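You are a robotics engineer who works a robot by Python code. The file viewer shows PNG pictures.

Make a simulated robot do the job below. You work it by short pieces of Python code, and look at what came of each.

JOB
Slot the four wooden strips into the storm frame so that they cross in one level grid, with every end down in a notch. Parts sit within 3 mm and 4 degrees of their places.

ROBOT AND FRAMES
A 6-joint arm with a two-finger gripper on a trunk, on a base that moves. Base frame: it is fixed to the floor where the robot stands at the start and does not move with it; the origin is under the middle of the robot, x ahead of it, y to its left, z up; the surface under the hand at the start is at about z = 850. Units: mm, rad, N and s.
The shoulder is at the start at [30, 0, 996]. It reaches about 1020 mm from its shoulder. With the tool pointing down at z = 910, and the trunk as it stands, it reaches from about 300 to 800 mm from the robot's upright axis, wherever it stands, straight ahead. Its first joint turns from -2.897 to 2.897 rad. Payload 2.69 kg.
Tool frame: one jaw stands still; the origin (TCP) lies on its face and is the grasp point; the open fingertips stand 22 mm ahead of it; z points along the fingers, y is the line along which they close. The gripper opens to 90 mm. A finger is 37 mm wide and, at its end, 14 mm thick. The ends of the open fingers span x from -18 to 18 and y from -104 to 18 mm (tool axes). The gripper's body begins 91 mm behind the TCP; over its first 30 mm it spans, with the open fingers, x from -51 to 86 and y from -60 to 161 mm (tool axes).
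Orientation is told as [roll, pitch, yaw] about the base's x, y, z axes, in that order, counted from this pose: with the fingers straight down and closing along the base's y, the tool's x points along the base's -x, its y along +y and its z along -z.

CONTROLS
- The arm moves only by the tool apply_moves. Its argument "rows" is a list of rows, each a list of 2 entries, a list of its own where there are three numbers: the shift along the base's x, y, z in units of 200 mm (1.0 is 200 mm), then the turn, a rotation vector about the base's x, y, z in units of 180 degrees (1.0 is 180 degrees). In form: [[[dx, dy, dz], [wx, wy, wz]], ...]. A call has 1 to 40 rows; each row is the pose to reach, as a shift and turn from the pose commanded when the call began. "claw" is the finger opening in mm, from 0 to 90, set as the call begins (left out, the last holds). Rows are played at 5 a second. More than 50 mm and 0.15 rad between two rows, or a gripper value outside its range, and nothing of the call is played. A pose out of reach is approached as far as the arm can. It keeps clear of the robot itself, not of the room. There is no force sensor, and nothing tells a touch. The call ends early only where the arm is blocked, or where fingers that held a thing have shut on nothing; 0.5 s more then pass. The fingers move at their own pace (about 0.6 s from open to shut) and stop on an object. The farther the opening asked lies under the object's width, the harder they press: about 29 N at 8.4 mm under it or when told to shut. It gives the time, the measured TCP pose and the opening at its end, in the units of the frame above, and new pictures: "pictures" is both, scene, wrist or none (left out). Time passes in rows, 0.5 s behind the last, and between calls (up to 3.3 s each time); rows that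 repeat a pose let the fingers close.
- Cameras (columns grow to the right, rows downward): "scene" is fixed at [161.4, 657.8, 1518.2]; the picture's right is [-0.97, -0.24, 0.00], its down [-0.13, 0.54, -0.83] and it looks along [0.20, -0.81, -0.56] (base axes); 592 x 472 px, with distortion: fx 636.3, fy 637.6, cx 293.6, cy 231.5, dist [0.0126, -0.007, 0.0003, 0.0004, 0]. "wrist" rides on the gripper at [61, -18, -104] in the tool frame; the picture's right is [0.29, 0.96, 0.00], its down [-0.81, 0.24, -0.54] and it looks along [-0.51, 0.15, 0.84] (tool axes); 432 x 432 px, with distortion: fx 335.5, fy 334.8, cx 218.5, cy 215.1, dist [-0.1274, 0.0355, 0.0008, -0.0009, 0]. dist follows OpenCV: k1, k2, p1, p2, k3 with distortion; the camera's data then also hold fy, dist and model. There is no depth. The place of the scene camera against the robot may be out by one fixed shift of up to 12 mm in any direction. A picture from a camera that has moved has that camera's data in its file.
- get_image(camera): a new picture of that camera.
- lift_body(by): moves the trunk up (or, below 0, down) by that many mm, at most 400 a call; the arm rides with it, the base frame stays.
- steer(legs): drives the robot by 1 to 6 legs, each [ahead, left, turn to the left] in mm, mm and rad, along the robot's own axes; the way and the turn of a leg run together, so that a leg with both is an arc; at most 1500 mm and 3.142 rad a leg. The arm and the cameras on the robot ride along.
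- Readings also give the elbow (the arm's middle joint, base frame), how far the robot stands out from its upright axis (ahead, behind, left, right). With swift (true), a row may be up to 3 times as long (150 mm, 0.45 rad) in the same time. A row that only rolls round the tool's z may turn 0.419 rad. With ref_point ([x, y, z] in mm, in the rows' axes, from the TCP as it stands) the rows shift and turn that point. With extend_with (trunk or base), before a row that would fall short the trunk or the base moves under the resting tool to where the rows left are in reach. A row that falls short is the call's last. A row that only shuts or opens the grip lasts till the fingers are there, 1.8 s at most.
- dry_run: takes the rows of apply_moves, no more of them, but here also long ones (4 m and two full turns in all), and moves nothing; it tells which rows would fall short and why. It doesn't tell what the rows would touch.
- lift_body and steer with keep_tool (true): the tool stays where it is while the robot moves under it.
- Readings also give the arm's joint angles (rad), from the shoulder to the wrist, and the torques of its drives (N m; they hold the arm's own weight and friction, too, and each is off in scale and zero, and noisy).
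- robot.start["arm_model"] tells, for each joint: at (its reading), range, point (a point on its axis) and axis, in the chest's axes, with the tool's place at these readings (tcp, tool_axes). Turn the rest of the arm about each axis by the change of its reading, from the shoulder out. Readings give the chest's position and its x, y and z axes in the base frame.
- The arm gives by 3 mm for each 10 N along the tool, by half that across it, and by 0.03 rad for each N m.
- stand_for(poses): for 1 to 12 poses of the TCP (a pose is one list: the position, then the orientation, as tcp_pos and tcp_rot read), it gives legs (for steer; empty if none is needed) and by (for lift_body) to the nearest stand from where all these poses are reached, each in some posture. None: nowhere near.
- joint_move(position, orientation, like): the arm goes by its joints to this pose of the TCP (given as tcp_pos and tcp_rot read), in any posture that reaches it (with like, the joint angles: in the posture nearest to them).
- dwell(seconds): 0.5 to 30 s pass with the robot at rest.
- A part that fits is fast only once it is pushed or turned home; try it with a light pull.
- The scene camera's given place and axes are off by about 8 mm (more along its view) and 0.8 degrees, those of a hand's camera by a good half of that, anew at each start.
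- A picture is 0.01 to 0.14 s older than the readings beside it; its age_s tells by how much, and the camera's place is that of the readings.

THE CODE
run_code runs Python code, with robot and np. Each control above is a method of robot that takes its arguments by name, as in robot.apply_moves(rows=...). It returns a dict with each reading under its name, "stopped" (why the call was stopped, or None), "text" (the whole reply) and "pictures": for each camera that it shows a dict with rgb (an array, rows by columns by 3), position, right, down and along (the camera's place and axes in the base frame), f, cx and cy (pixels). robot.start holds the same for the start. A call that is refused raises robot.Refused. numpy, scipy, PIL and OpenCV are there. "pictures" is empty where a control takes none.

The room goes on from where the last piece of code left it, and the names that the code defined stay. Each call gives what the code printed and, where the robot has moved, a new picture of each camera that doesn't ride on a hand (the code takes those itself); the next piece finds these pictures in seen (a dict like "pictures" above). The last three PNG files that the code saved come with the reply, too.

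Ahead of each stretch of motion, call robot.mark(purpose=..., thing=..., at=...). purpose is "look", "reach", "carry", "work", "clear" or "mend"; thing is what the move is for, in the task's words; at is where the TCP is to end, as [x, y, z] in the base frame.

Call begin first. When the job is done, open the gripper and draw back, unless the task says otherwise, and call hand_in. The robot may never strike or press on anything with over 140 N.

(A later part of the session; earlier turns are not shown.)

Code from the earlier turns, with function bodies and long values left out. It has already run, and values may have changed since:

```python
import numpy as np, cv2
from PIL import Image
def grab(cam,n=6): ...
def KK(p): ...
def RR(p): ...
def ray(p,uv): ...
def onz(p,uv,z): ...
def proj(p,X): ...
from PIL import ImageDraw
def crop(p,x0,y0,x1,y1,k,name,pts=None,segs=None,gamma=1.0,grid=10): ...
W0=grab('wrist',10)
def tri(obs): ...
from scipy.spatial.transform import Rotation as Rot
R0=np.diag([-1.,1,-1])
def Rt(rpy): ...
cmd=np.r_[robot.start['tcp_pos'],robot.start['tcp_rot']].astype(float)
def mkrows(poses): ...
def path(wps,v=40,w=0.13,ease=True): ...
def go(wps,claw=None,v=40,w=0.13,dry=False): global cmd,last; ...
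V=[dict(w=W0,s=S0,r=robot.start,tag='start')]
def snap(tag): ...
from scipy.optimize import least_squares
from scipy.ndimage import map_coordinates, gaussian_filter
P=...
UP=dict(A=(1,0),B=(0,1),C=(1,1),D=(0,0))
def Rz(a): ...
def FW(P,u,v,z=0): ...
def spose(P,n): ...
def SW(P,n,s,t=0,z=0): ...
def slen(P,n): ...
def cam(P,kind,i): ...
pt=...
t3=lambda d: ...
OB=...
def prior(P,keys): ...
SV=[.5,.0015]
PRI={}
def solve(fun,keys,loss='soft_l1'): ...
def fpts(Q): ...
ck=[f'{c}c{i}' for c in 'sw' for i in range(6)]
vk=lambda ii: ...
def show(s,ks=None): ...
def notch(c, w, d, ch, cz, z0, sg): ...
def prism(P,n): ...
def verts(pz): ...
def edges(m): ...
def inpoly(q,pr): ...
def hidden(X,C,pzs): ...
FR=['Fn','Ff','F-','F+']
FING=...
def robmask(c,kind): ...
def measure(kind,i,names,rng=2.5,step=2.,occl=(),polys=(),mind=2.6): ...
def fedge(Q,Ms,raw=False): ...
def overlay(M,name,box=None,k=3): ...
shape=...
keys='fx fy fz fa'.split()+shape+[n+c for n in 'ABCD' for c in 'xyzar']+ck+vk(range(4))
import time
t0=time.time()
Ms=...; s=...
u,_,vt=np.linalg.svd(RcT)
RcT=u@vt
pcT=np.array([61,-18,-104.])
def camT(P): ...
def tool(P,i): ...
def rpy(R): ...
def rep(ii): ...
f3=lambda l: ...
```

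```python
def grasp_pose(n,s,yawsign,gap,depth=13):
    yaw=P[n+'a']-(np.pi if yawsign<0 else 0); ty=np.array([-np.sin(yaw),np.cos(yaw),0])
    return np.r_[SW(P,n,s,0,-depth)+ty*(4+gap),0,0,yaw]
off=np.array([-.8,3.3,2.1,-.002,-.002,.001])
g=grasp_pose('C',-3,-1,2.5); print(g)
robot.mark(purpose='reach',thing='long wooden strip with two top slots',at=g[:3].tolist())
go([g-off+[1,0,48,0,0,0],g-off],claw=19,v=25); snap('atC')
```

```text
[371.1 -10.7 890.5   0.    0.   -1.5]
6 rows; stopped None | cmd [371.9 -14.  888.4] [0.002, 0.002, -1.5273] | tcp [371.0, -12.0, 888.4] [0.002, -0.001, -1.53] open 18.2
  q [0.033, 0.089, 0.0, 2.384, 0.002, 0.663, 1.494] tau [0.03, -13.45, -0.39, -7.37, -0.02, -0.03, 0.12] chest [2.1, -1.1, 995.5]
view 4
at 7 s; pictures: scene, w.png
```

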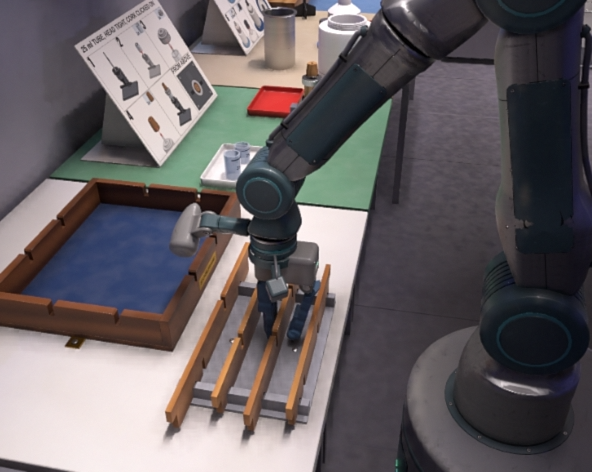

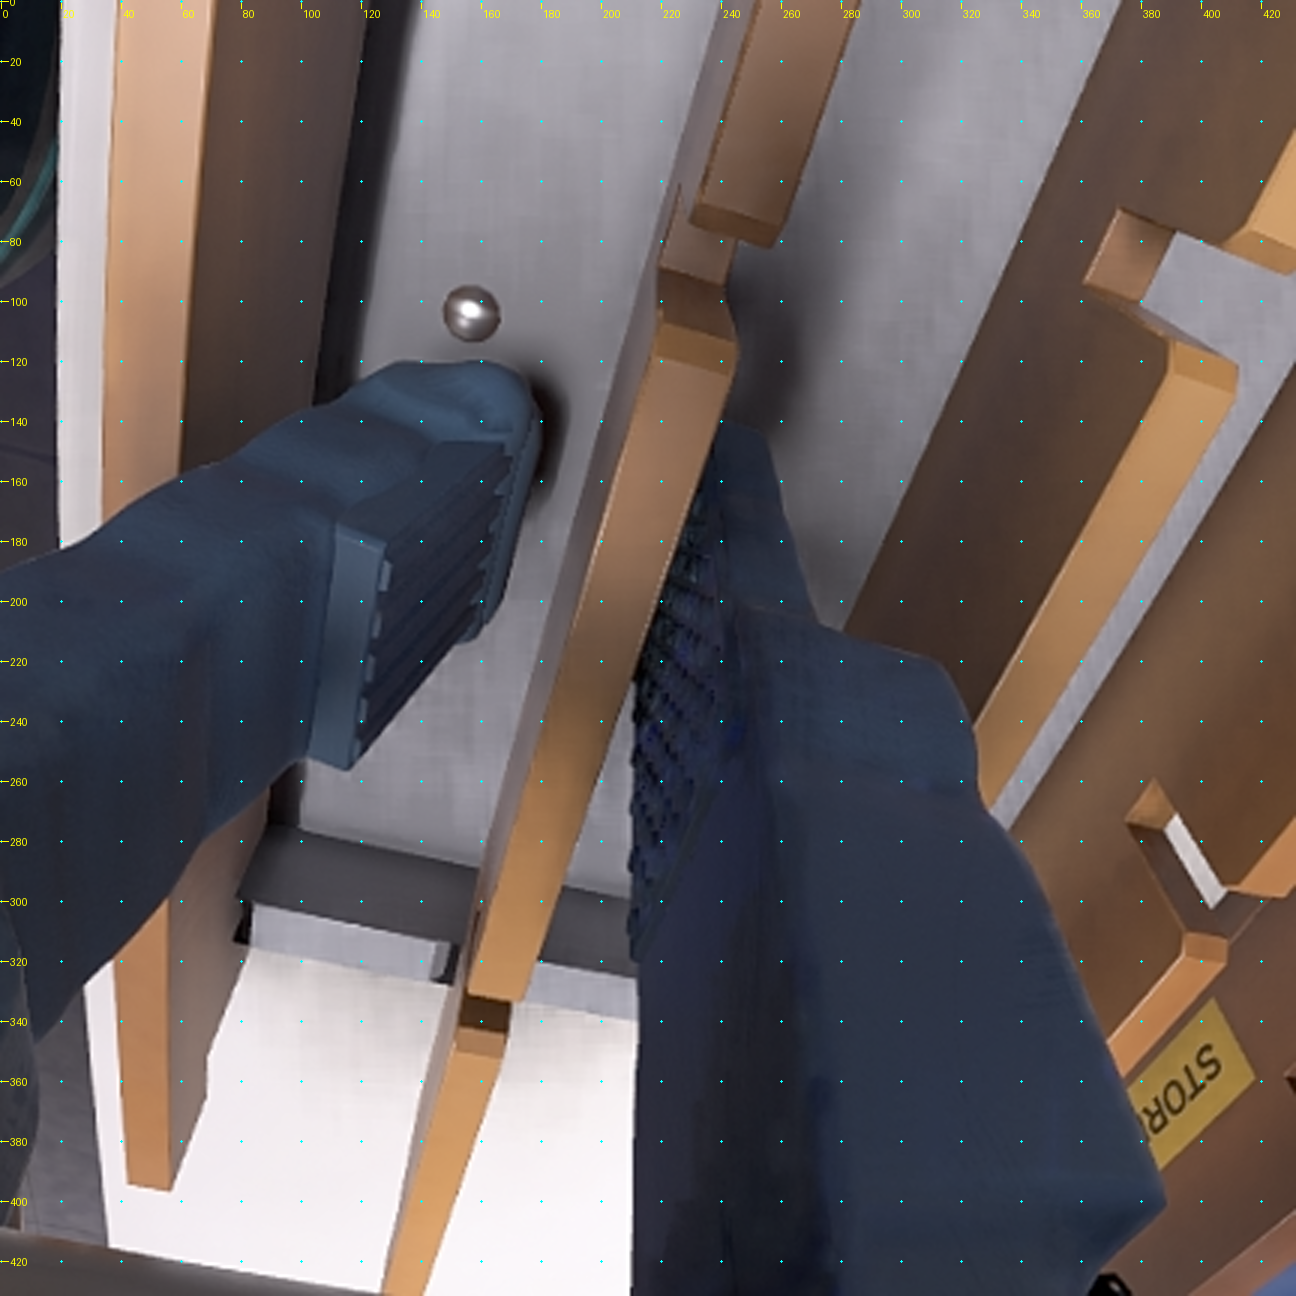

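```python
SV[:]=[.7,.002]
def fitview(i,names,rngs=(12,6,3,1.5),extra=(),**kw):
    for rng in rngs:
        M=measure('w',i,names,rng,**kw); s=solve(lambda Q:fedge(Q,[M])*(1 if rng<4 else 1),vk([i])+list(extra),'linear')
    print('view',i,'n',len(fedge(P,[M],True)),'median px',np.median(abs(fedge(P,[M],True))))
    return M
M4=fitview(4,FR+list('ABCD'))
Ms=[measure(k,i,FR+list('ABCD'),1.5) for k,i in [('s',0),('w',0),('w',1),('w',2),('w',3),('w',4)]]
keys+=vk([4]); s=solve(lambda Q:fedge(Q,Ms),keys,'linear'); show(s); rep(range(5))
def inhand(n,i):
    o,R=tool(P,i); so,sR=spose(P,n); Rr=R.T@sR
    print(n,'in tool: top centre',np.round((so-o)@R,2).tolist(),'along',np.round(Rr[:,0],4).tolist(),'up',np.round(Rr[:,2],4).tolist())
inhand('C',4); overlay(Ms[-1],'a.png')
```

```text
view 4 n 3055 median px 0.2011581441632235
fx=529.58±0.88  fy=-320.10±0.74  fz=907.55±3.32  fa=0.0444±0.0040  Lx=299.95±0.86  Ly=368.40±1.02  tw=13.87±0.05  H=58.77±0.18  a1=79.81±0.25  a2=185.52±0.54  b1=147.38±0.42  b2=252.99±0.70  LL=367.11±1.05  LS=299.61±0.88  h=49.65±0.16  t=7.85±0.02  nw=8.92±0.14  nd=20.60±0.17  nc=2.47±0.09  ncz=2.52±0.12  tl=13.99±0.11  th=19.31±0.14  sw=8.88±0.03  sd=25.48±0.09  sc=2.4574±0.0166  scz=2.56±0.04  ec=3.21±1.85  ecz=4.75±2.81  As1=-36.91±0.18  As2=68.59±0.25  Bs1=-70.99±0.31  Bs2=34.71±0.20  Cs1=-68.80±0.25  Cs2=36.77±0.19  Ds1=-35.35±0.36  Ds2=70.01±0.50  Ax=457.82±0.87  Ay=10.92±0.74  Az=903.78±3.32  Aa=1.6151±0.0040  Ar=-0.0070±0.0015  Bx=410.17±0.88  By=8.89±0.77  Bz=903.84±3.32  Ba=1.6151±0.0040  Br=-0.0044±0.0011  Cx=364.25±0.86  Cy=-8.11±0.81  Cz=903.86±3.32  Ca=1.6167±0.0040  Cr=0.0005±0.0008  Dx=314.82±0.95  Dy=4.80±0.95  Dz=903.75±3.32  Da=1.6145±0.0040  Dr=0.0003±0.0008  sc0=-6.21±3.54  sc1=1.68±2.79  sc2=-0.36±3.13  sc3=0.0001±0.0004  sc4=0.0113±0.0033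  sc5=-0.0008±0.0023  wc0=-0.93±1.09  wc1=3.32±1.90  wc2=1.58±2.73  wc3=0.0049±0.0009  wc4=-0.0007±0.0023  wc5=-0.0065±0.0034  v0_0=0.87±0.55  v0_1=0.73±0.51  v0_2=-0.30±0.49  v0_3=-0.0026±0.0010  v0_4=0.0008±0.0010  v0_5=-0.0015±0.0009  v1_0=-1.41±0.46  v1_1=-0.07±0.44  v1_2=0.52±0.40  v1_3=-0.0005±0.0010  v1_4=-0.0010±0.0010  v1_5=0.0004±0.0009  v2_0=0.42±0.40  v2_1=-0.64±0.42  v2_2=-0.79±0.37  v2_3=-0.0004±0.0009  v2_4=0.0032±0.0009  v2_5=-0.0005±0.0009  v3_0=-0.23±0.48  v3_1=0.01±0.45  v3_2=0.45±0.41  v3_3=0.0029±0.0010  v3_4=-0.0036±0.0010  v3_5=0.0015±0.0009  v4_0=0.31±0.47  v4_1=0.10±0.48  v4_2=0.18±0.52  v4_3=0.0010±0.0009  v4_4=0.0006±0.0010  v4_5=-0.0005±0.0009
0 start fit-cmd [1.1 1.7 0.7] [-0.4  0.7 -0.1]  read-cmd [0. 0. 0.] [0. 0. 0.]
1 in1 fit-cmd [0.  3.5 1.2] [ 0.2 -0.6  0. ]  read-cmd [-1.6  3.5  1.4] [ 0.  -1.   0.8]
2 in2 fit-cmd [0.5 3.6 2.2] [-5.5 -3.8 -0. ]  read-cmd [0.7 2.1 2. ] [-3. -3.  1.]
3 preC fit-cmd [-1.   3.3  2.1] [-0.9 -2.5  2.1]  read-cmd [-1.8  2.4  2.2] [-4.  -3.  -0.1]
4 atC fit-cmd [-0.7  3.8  0.2] [ 0.  -1.8  0.4]  read-cmd [-0.9  2.   0. ] [ 0.  -3.  -2.7]
C in tool: top centre [2.39, -6.75, -15.26] along [1.0, -0.002, 0.0002] up [0.0002, 0.0026, -1.0]
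at 7 s; pictures: a.png
```

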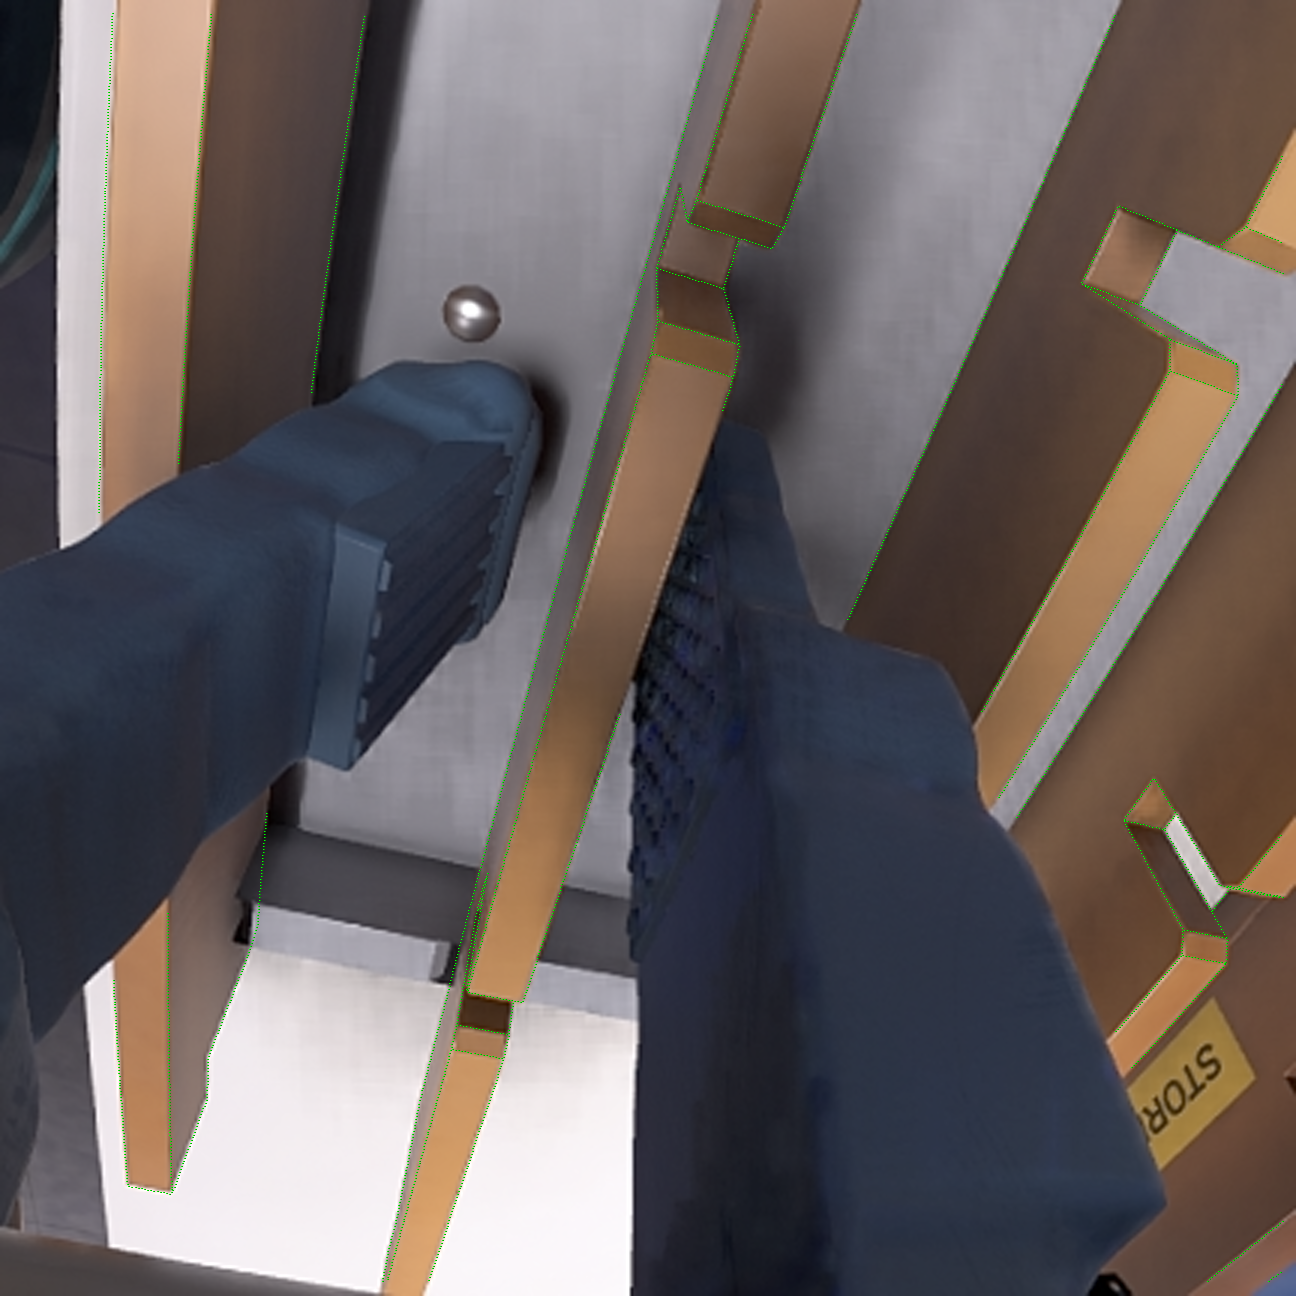

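```python
go([cmd+[-2.4,-.1,0,0,0,0]],claw=0,v=1.2); snap('gripC')
def copystrip(n,m):
    for c in 'xyzarp': P[m+c]=P[n+c]
pk=lambda n:[n+c for c in 'xyzarp']
copystrip('C','C5')
M5=fitview(5,FR+['A','B','D'],occl=['C5']); M5=fitview(5,FR+['A','B','D','C5'],(8,4,2,1.5),extra=pk('C5'))
rep([5]); inhand('C5',5); print([round(P['C5'+c]-P['C'+c],4) for c in 'xyzarp']); overlay(M5,'w.png')
```

```text
4 rows; stopped None | cmd [369.5 -14.1 888.4] [0.002, 0.002, -1.5273] | tcp [368.6, -10.6, 888.5] [-0.001, 0.001, -1.528] open 7.8
  q [0.033, 0.086, 0.0, 2.389, 0.002, 0.665, 1.494] tau [-0.02, -14.47, -0.46, -9.07, -0.05, -0.87, 0.15] chest [1.8, -1.1, 995.5]
view 5
view 5 n 1815 median px 0.11863604453117467
view 5 n 2917 median px 0.14149461880524541
5 gripC fit-cmd [-1.5  3.9  0. ] [-4.3 -1.5  0.7]  read-cmd [-0.9  3.5  0.1] [-3.  -1.  -0.7]
C5 in tool: top centre [2.51, -3.41, -16.9] along [1.0, -0.0008, -0.0011] up [-0.0011, 0.0041, -1.0]
[0.2439, 0.2377, 1.4828, -0.0008, 0.0059, -0.0017]
at 9 s; pictures: scene, w.png
```

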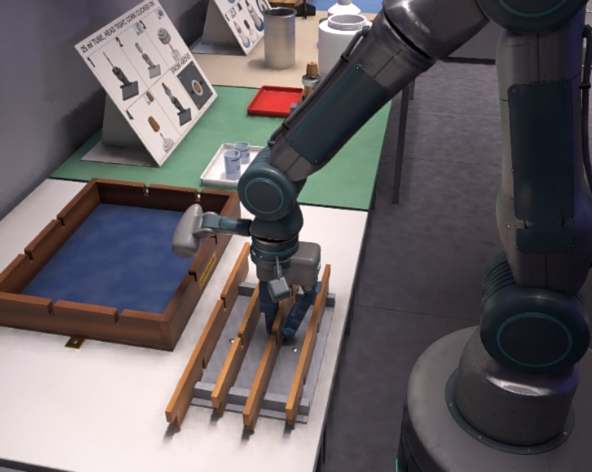

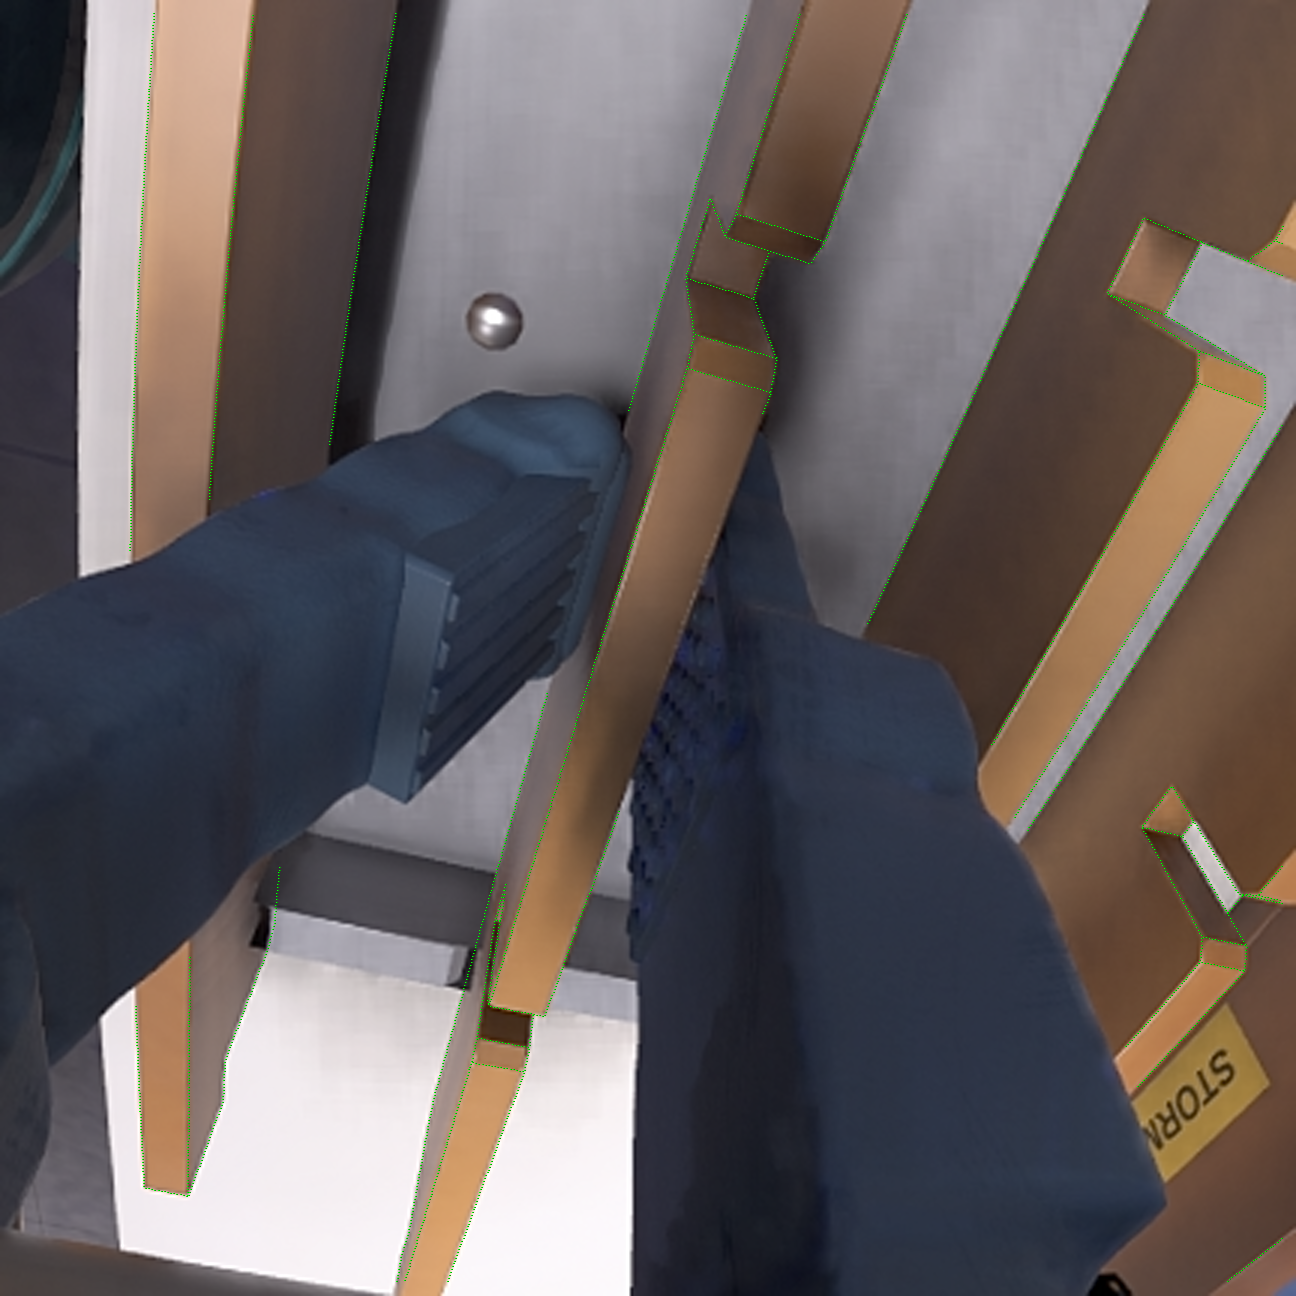

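```python
def mkrows(poses):
    Rc=Rot.from_euler('xyz',cmd[3:]); rows=[]; prev=np.zeros(3)
    for p in poses:
        rv=(Rot.from_euler('xyz',p[3:])*Rc.inv()).as_rotvec(); a=np.linalg.norm(rv)
        if a>2 and rv@prev<0: rv=rv/a*(a-2*np.pi)
        prev=rv; rows.append([((p[:3]-cmd[:3])/200).tolist(),(rv/np.pi).tolist()])
    return rows
def goal(n,dz=0):
    b=n[0]; u,v,a={'C':(P['a1'],P['Ly']/2,-np.pi/2),'A':(P['a2'],P['Ly']/2,np.pi/2),'B':(P['Lx']/2,P['b2'],0),'D':(P['Lx']/2,P['b1'],np.pi)}[b]
    return FW(P,u,v,dz),Rz(P['fa']+a)
def tool_for(n,i,dz):
    o,R=tool(P,i); so,sR=spose(P,n); go_,gR=goal(n,dz); Rn=gR@sR.T@R
    return np.r_[go_+gR@sR.T@(o-so),rpy(Rn)]
def err(n):
    so,sR=spose(P,n); o,R=goal(n); L=slen(P,n)/2
    f=lambda s,z:np.round((SW(P,n,s,0,z)-o)@R-[s,0,z],2).tolist()
    print(n,'error (along, across, up): -end',f(-L,0),'mid',f(0,0),'+end',f(L,0),'mid bottom',f(0,-50),'rot mrad',Rot.from_matrix(R.T@sR).as_rotvec()*1000)
g=tool_for('C5',5,60); print(g[:3],g[3:].tolist())
off=np.array([-.5,3.3,.5,-.001,-.002,.0005]); h=g-off
c0=cmd.copy()
wps=[c0+[0,0,45,0,0,0],c0+[4,0,78,0,0,0],np.r_[430,-45,985,0,0,-.9],np.r_[560,-108,980,0,0,.9],h+[0,0,12,0,0,0],h]
go(wps,dry=True,w=.14)
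robot.mark(purpose='carry',thing='long wooden strip with two top slots',at=tool_for('C5',5,0)[:3].tolist())
go(wps,v=30,w=.14); snap('hoverC')
```

```text
[ 597.5 -130.2  950.7] [0.004094591582461948, -0.0011465435151671866, 1.6143957368050637]
27 every row is in reach
28 rows; stopped None | cmd [ 598.  -133.5  950.2] [0.0051, 0.0009, 1.6139] | tcp [597.8, -131.3, 950.1] [0.005, 0.004, 1.612] open 7.8
  q [0.225, 0.504, 0.0, 1.555, -0.003, 1.084, -1.834] tau [0.2, -25.84, -0.49, -10.05, 0.05, 0.14, 0.11] chest [3.3, -0.9, 995.2]
view 6
at 15 s; pictures: scene, w.png
```

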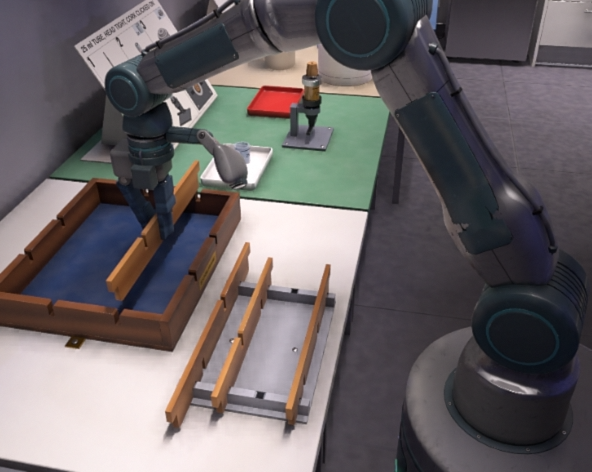

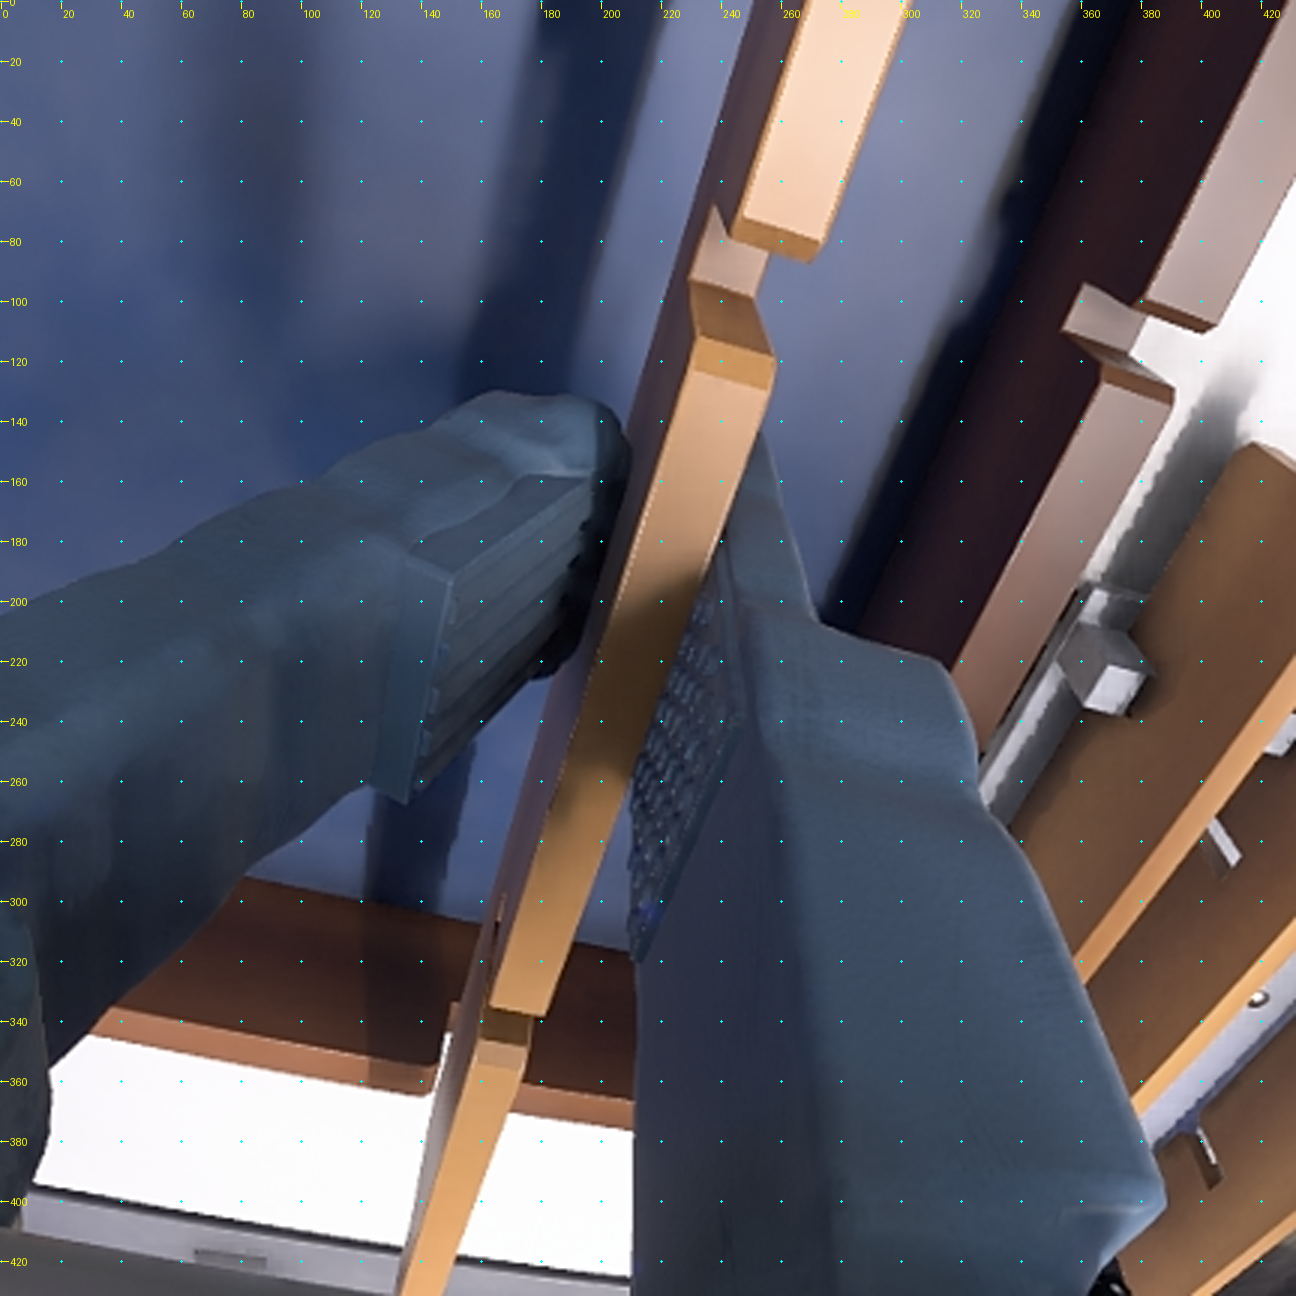

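```python
JAW=np.array([(0,196),(110,150),(162,126),(200,127),(213,145),(210,170),(196,215),(183,230),(137,272),(122,267),(85,295),(19,360),(19,395),(0,415)])
JAWO=np.array([(0,176),(70,138),(112,110),(170,114),(184,135),(172,205),(118,260),(98,256),(65,285),(17,345),(19,395),(0,415)])
def robmask(c,kind):
    m=np.zeros(c['rgb'].shape[:2],np.uint8)
    if kind=='w':
        cv2.fillPoly(m,[np.array([(209,432),(206,320),(209,255),(233,195),(256,138),(275,204),(316,216),(329,245),(330,264),(345,285),(393,400),(393,432)],np.int32)],1)
        if c['open']<10: cv2.fillPoly(m,[JAW.astype(np.int32)],1)
        else:
            cv2.fillPoly(m,[FING.astype(np.int32)],1)
            if c['open']<40: cv2.fillPoly(m,[JAWO.astype(np.int32)],1)
    else:
        o,R=c['tool']
        for (x0,x1),(y0,y1),(z0,z1) in [((-20,20),(-30,20),(-20,25)),((-22,22),(-68,30),(-95,-10)),((-22,22),(-45,0),(-30,15)),((-45,80),(-65,45),(-200,-85)),((-35,60),(0,165),(-160,-80)),((-55,55),(-55,55),(-300,-180))]:
            X=np.array([(x,y,z) for x in(x0,x1) for y in(y0,y1) for z in(z0,z1)])@R.T+o
            cv2.fillPoly(m,[cv2.convexHull(proj(c,X).astype(np.int32))],1)
    return m
_cam=cam
def cam(P,kind,i):
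    q=_cam(P,kind,i); r=V[i]['r']; q['open']=r['opening']
    if '_t' not in V[i]: V[i]['_t']=(np.array(r['tcp_pos']),Rt(r['tcp_rot']))
    q['tool']=V[i]['_t']; return q
def setpose(n,o,R):
    e=Rot.from_matrix(R).as_euler('xyz'); P.update({n+'x':o[0],n+'y':o[1],n+'z':o[2],n+'r':e[0],n+'p':e[1],n+'a':e[2]})
def carry(n,i,m,j):
    o,R=tool(P,i); o2,R2=tool(P,j); so,sR=spose(P,n); setpose(m,o2+R2@R.T@(so-o),R2@R.T@sR)
def held(n0,i0,i,static,first=(8,4,2,1.5)):
    n=n0[0]+str(i); carry(n0,i0,n,i)
    fitview(i,FR+static,first,occl=[n]); carry(n0,i0,n,i)
    Mw=fitview(i,FR+static+[n],(4,2,1.5),extra=pk(n)); rep([i]); inhand(n,i); print('wrist:',end=' '); err(n)
    ns=n+'s'; copystrip(n,ns)
    for rng in(2,1.5):
        Mw=measure('w',i,FR+static+[n],1.5); Mc=measure('s',i,[n],rng,occl=FR+static); s=solve(lambda Q:fedge(Q,[Mw,Mc]),vk([i])+pk(n),'linear')
    print('both: ',end=' '); err(n); show(s,pk(n)); print('scene median',np.median(abs(fedge(P,[Mc],True))))
    overlay(Mw,'w.png'); overlay(Mc,'a.png',(0,140,260,360),5); return Mw,Mc
Mw6,Mc6=held('C5',5,6,['A','B','D'])
# full refit with the half-turn view
Ms+= [Mw6,Mc6]; keys+=vk([6])+pk('C6'); s=solve(lambda Q:fedge(Q,Ms),keys,'linear'); show(s,'fx fy fz fa'.split()+shape+ck); rep([0,1,2,3,4,6]); err('C6'); inhand('C6',6)
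```

```text
view 6 n 1387 median px 0.185475540859933
view 6 n 2543 median px 0.15839134284111261
6 hoverC fit-cmd [-0.1  2.7  2. ] [ 1.1  3.4 -4.6]  read-cmd [-0.2  2.2 -0.1] [-0.1  3.1 -1.9]
C6 in tool: top centre [2.42, -3.27, -16.55] along [1.0, 0.0004, 0.0028] up [0.0028, 0.0, -1.0]
wrist: C6 error (along, across, up): -end [0.42, 1.42, 60.85] mid [0.42, 0.26, 61.12] +end [0.41, -0.91, 61.38] mid bottom [0.49, -0.05, 61.12] rot mrad [-6.1 -1.4 -6.3]
both:  C6 error (along, across, up): -end [0.52, 1.08, 60.65] mid [0.52, -0.1, 60.71] +end [0.51, -1.29, 60.78] mid bottom [0.54, -0.39, 60.71] rot mrad [-5.7 -0.4 -6.5]
C6x=601.05±0.06  C6y=-133.06±0.05  C6z=968.26±0.12  C6a=-1.5329±0.0003  C6r=-0.0057±0.0007  C6p=-0.0004±0.0011
scene median 0.2865037486426444
fx=529.52±0.87  fy=-320.09±0.67  fz=906.93±3.28  fa=0.0418±0.0034  Lx=300.40±0.72  Ly=368.97±0.85  tw=13.83±0.04  H=58.94±0.15  a1=79.77±0.20  a2=185.79±0.45  b1=147.72±0.35  b2=253.46±0.59  LL=367.78±0.88  LS=300.07±0.75  h=49.59±0.13  t=7.85±0.02  nw=9.00±0.05  nd=20.55±0.10  nc=2.43±0.04  ncz=2.56±0.10  tl=14.04±0.10  th=19.32±0.13  sw=8.91±0.03  sd=25.48±0.07  sc=2.4686±0.0140  scz=2.54±0.03  ec=4.06±0.55  ecz=3.80±0.78  As1=-36.90±0.16  As2=68.86±0.21  Bs1=-71.21±0.25  Bs2=34.89±0.17  Cs1=-68.97±0.21  Cs2=36.91±0.16  Ds1=-35.46±0.35  Ds2=69.99±0.29  sc0=-8.89±2.81  sc1=2.32±2.73  sc2=-2.51±2.71  sc3=0.0002±0.0004  sc4=0.0090±0.0029  sc5=-0.0020±0.0019  wc0=0.15±0.78  wc1=2.80±1.82  wc2=1.45±2.72  wc3=0.0048±0.0008  wc4=0.0010±0.0020  wc5=-0.0086±0.0030
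0 start fit-cmd [1.3 1.6 0.7] [-0.   0.5 -0. ]  read-cmd [0. 0. 0.] [0. 0. 0.]
1 in1 fit-cmd [0.4 3.3 1.2] [ 0.8 -0.7  0.2]  read-cmd [-1.6  3.5  1.4] [ 0.  -1.   0.8]
2 in2 fit-cmd [0.8 3.6 2.2] [-5.3 -3.8  0. ]  read-cmd [0.7 2.1 2. ] [-3. -3.  1.]
3 preC fit-cmd [-1.2  3.7  2. ] [-1.4 -2.6  2.1]  read-cmd [-1.8  2.4  2.2] [-4.  -3.  -0.1]
4 atC fit-cmd [-1.   4.1 -0. ] [-0.4 -2.2  0.5]  read-cmd [-0.9  2.   0. ] [ 0.  -3.  -2.7]
6 hoverC fit-cmd [0.7 3.6 1.2] [ 0.9  0.8 -4.6]  read-cmd [-0.2  2.2 -0.1] [-0.1  3.1 -1.9]
C6 error (along, across, up): -end [0.3, 1.11, 60.66] mid [0.29, -0.05, 60.5] +end [0.29, -1.21, 60.34] mid bottom [0.25, -0.31, 60.5] rot mrad [-5.3  0.9 -6.3]
C6 in tool: top centre [3.0, -2.52, -16.11] along [1.0, 0.003, 0.0026] up [0.0026, 0.0007, -1.0]
at 15 s; pictures: w.png, a.png
```

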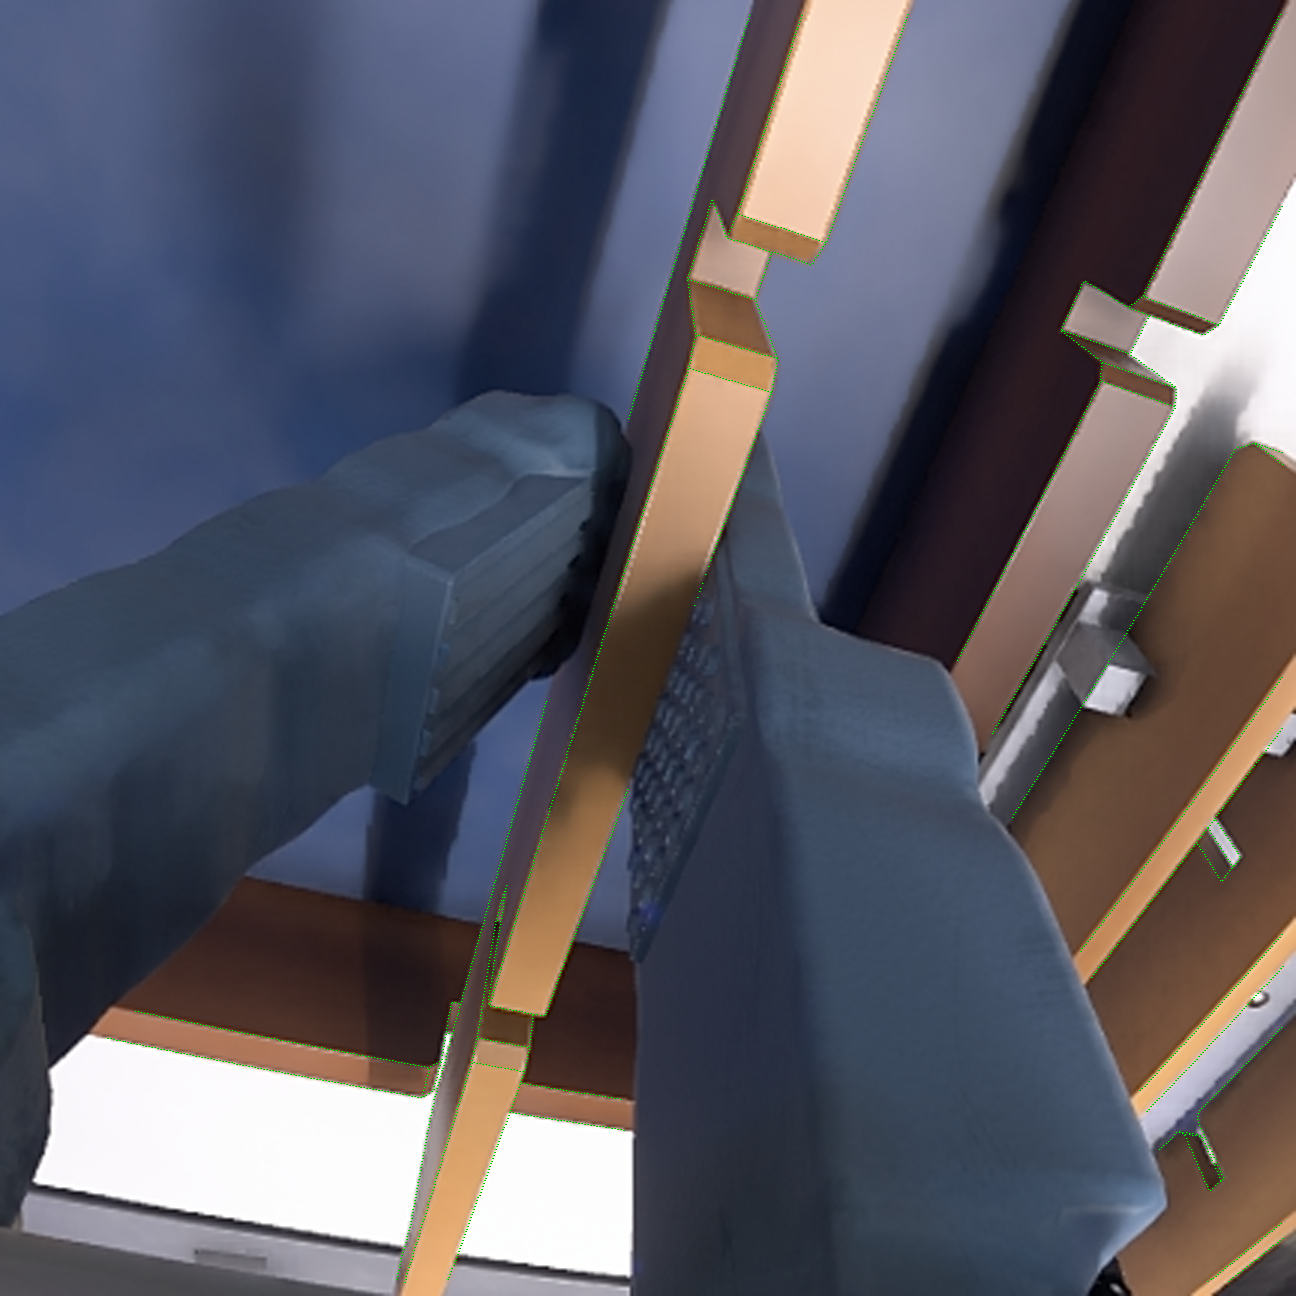

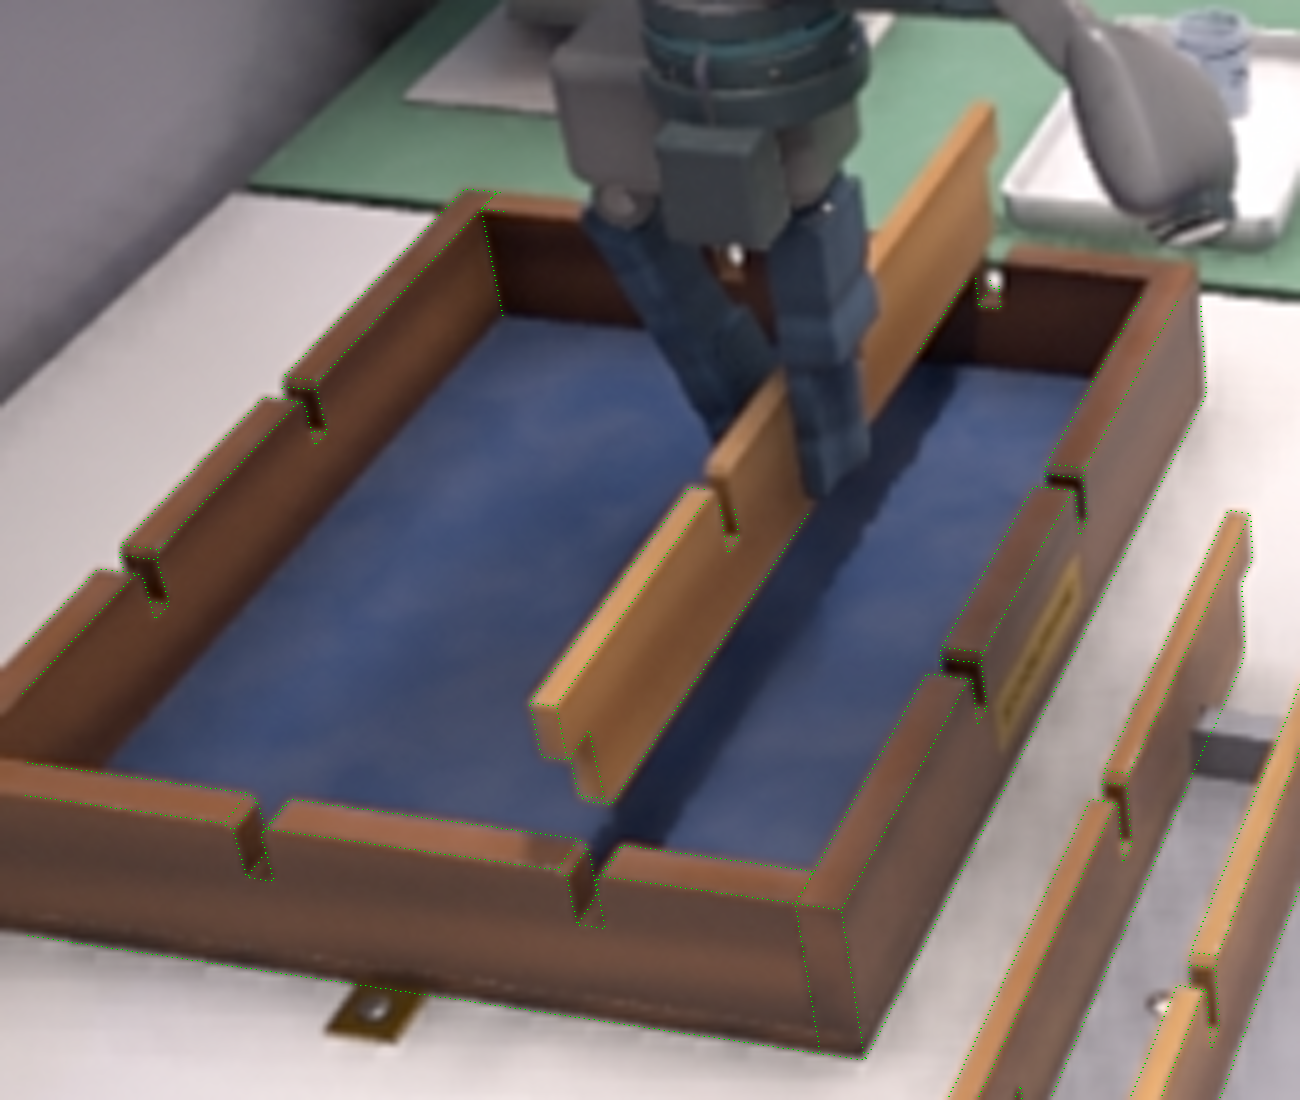

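```python
def cmd_for(n,i,dz):
    o,R=tool(P,i); return tool_for(n,i,dz)-(np.r_[o,rpy(R)]-V[i]['cmd'])
go([cmd_for('C6',6,52),cmd_for('C6',6,-2)],v=8); snap('seatC')
Mw7,Mc7=held('C6',6,7,['A','B','D'])
```

```text
10 rows; stopped None | cmd [ 598.1 -133.2  887.7] [-0.0002, 0.0017, 1.6202] | tcp [596.4, -130.7, 890.6] [-0.002, -0.004, 1.615] open 7.8
  q [0.23, 0.567, 0.0, 1.628, 0.007, 0.942, -1.848] tau [-0.48, -24.33, -0.51, -6.96, -0.09, 0.11, 0.07] chest [3.0, -0.8, 995.3]
view 7
view 7 n 348 median px 0.12801096500449172
view 7 n 1548 median px 0.11281302025083759
7 seatC fit-cmd [0.4 3.1 3.2] [-4.8 -9.4 -4.3]  read-cmd [-1.7  2.5  2.9] [-1.8 -5.7 -5.2]
C7 in tool: top centre [2.81, -2.57, -16.16] along [1.0, 0.0041, -0.0032] up [-0.0032, 0.0012, -1.0]
wrist: C7 error (along, across, up): -end [0.43, -0.26, 0.94] mid [0.43, -0.41, 0.12] +end [0.43, -0.57, -0.7] mid bottom [0.21, -0.1, 0.12] rot mrad [ 6.2  4.4 -0.9]
both:  C7 error (along, across, up): -end [0.31, -0.65, 0.55] mid [0.31, -0.46, 0.1] +end [0.31, -0.27, -0.35] mid bottom [0.19, -0.16, 0.1] rot mrad [6.  2.4 1. ]
C7x=601.07±0.09  C7y=-132.77±0.07  C7z=907.03±0.12  C7a=-1.5280±0.0007  C7r=0.0060±0.0011  C7p=0.0024±0.0014
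scene median 0.11750753236767195
at 17 s; pictures: scene, w.png, a.png
```

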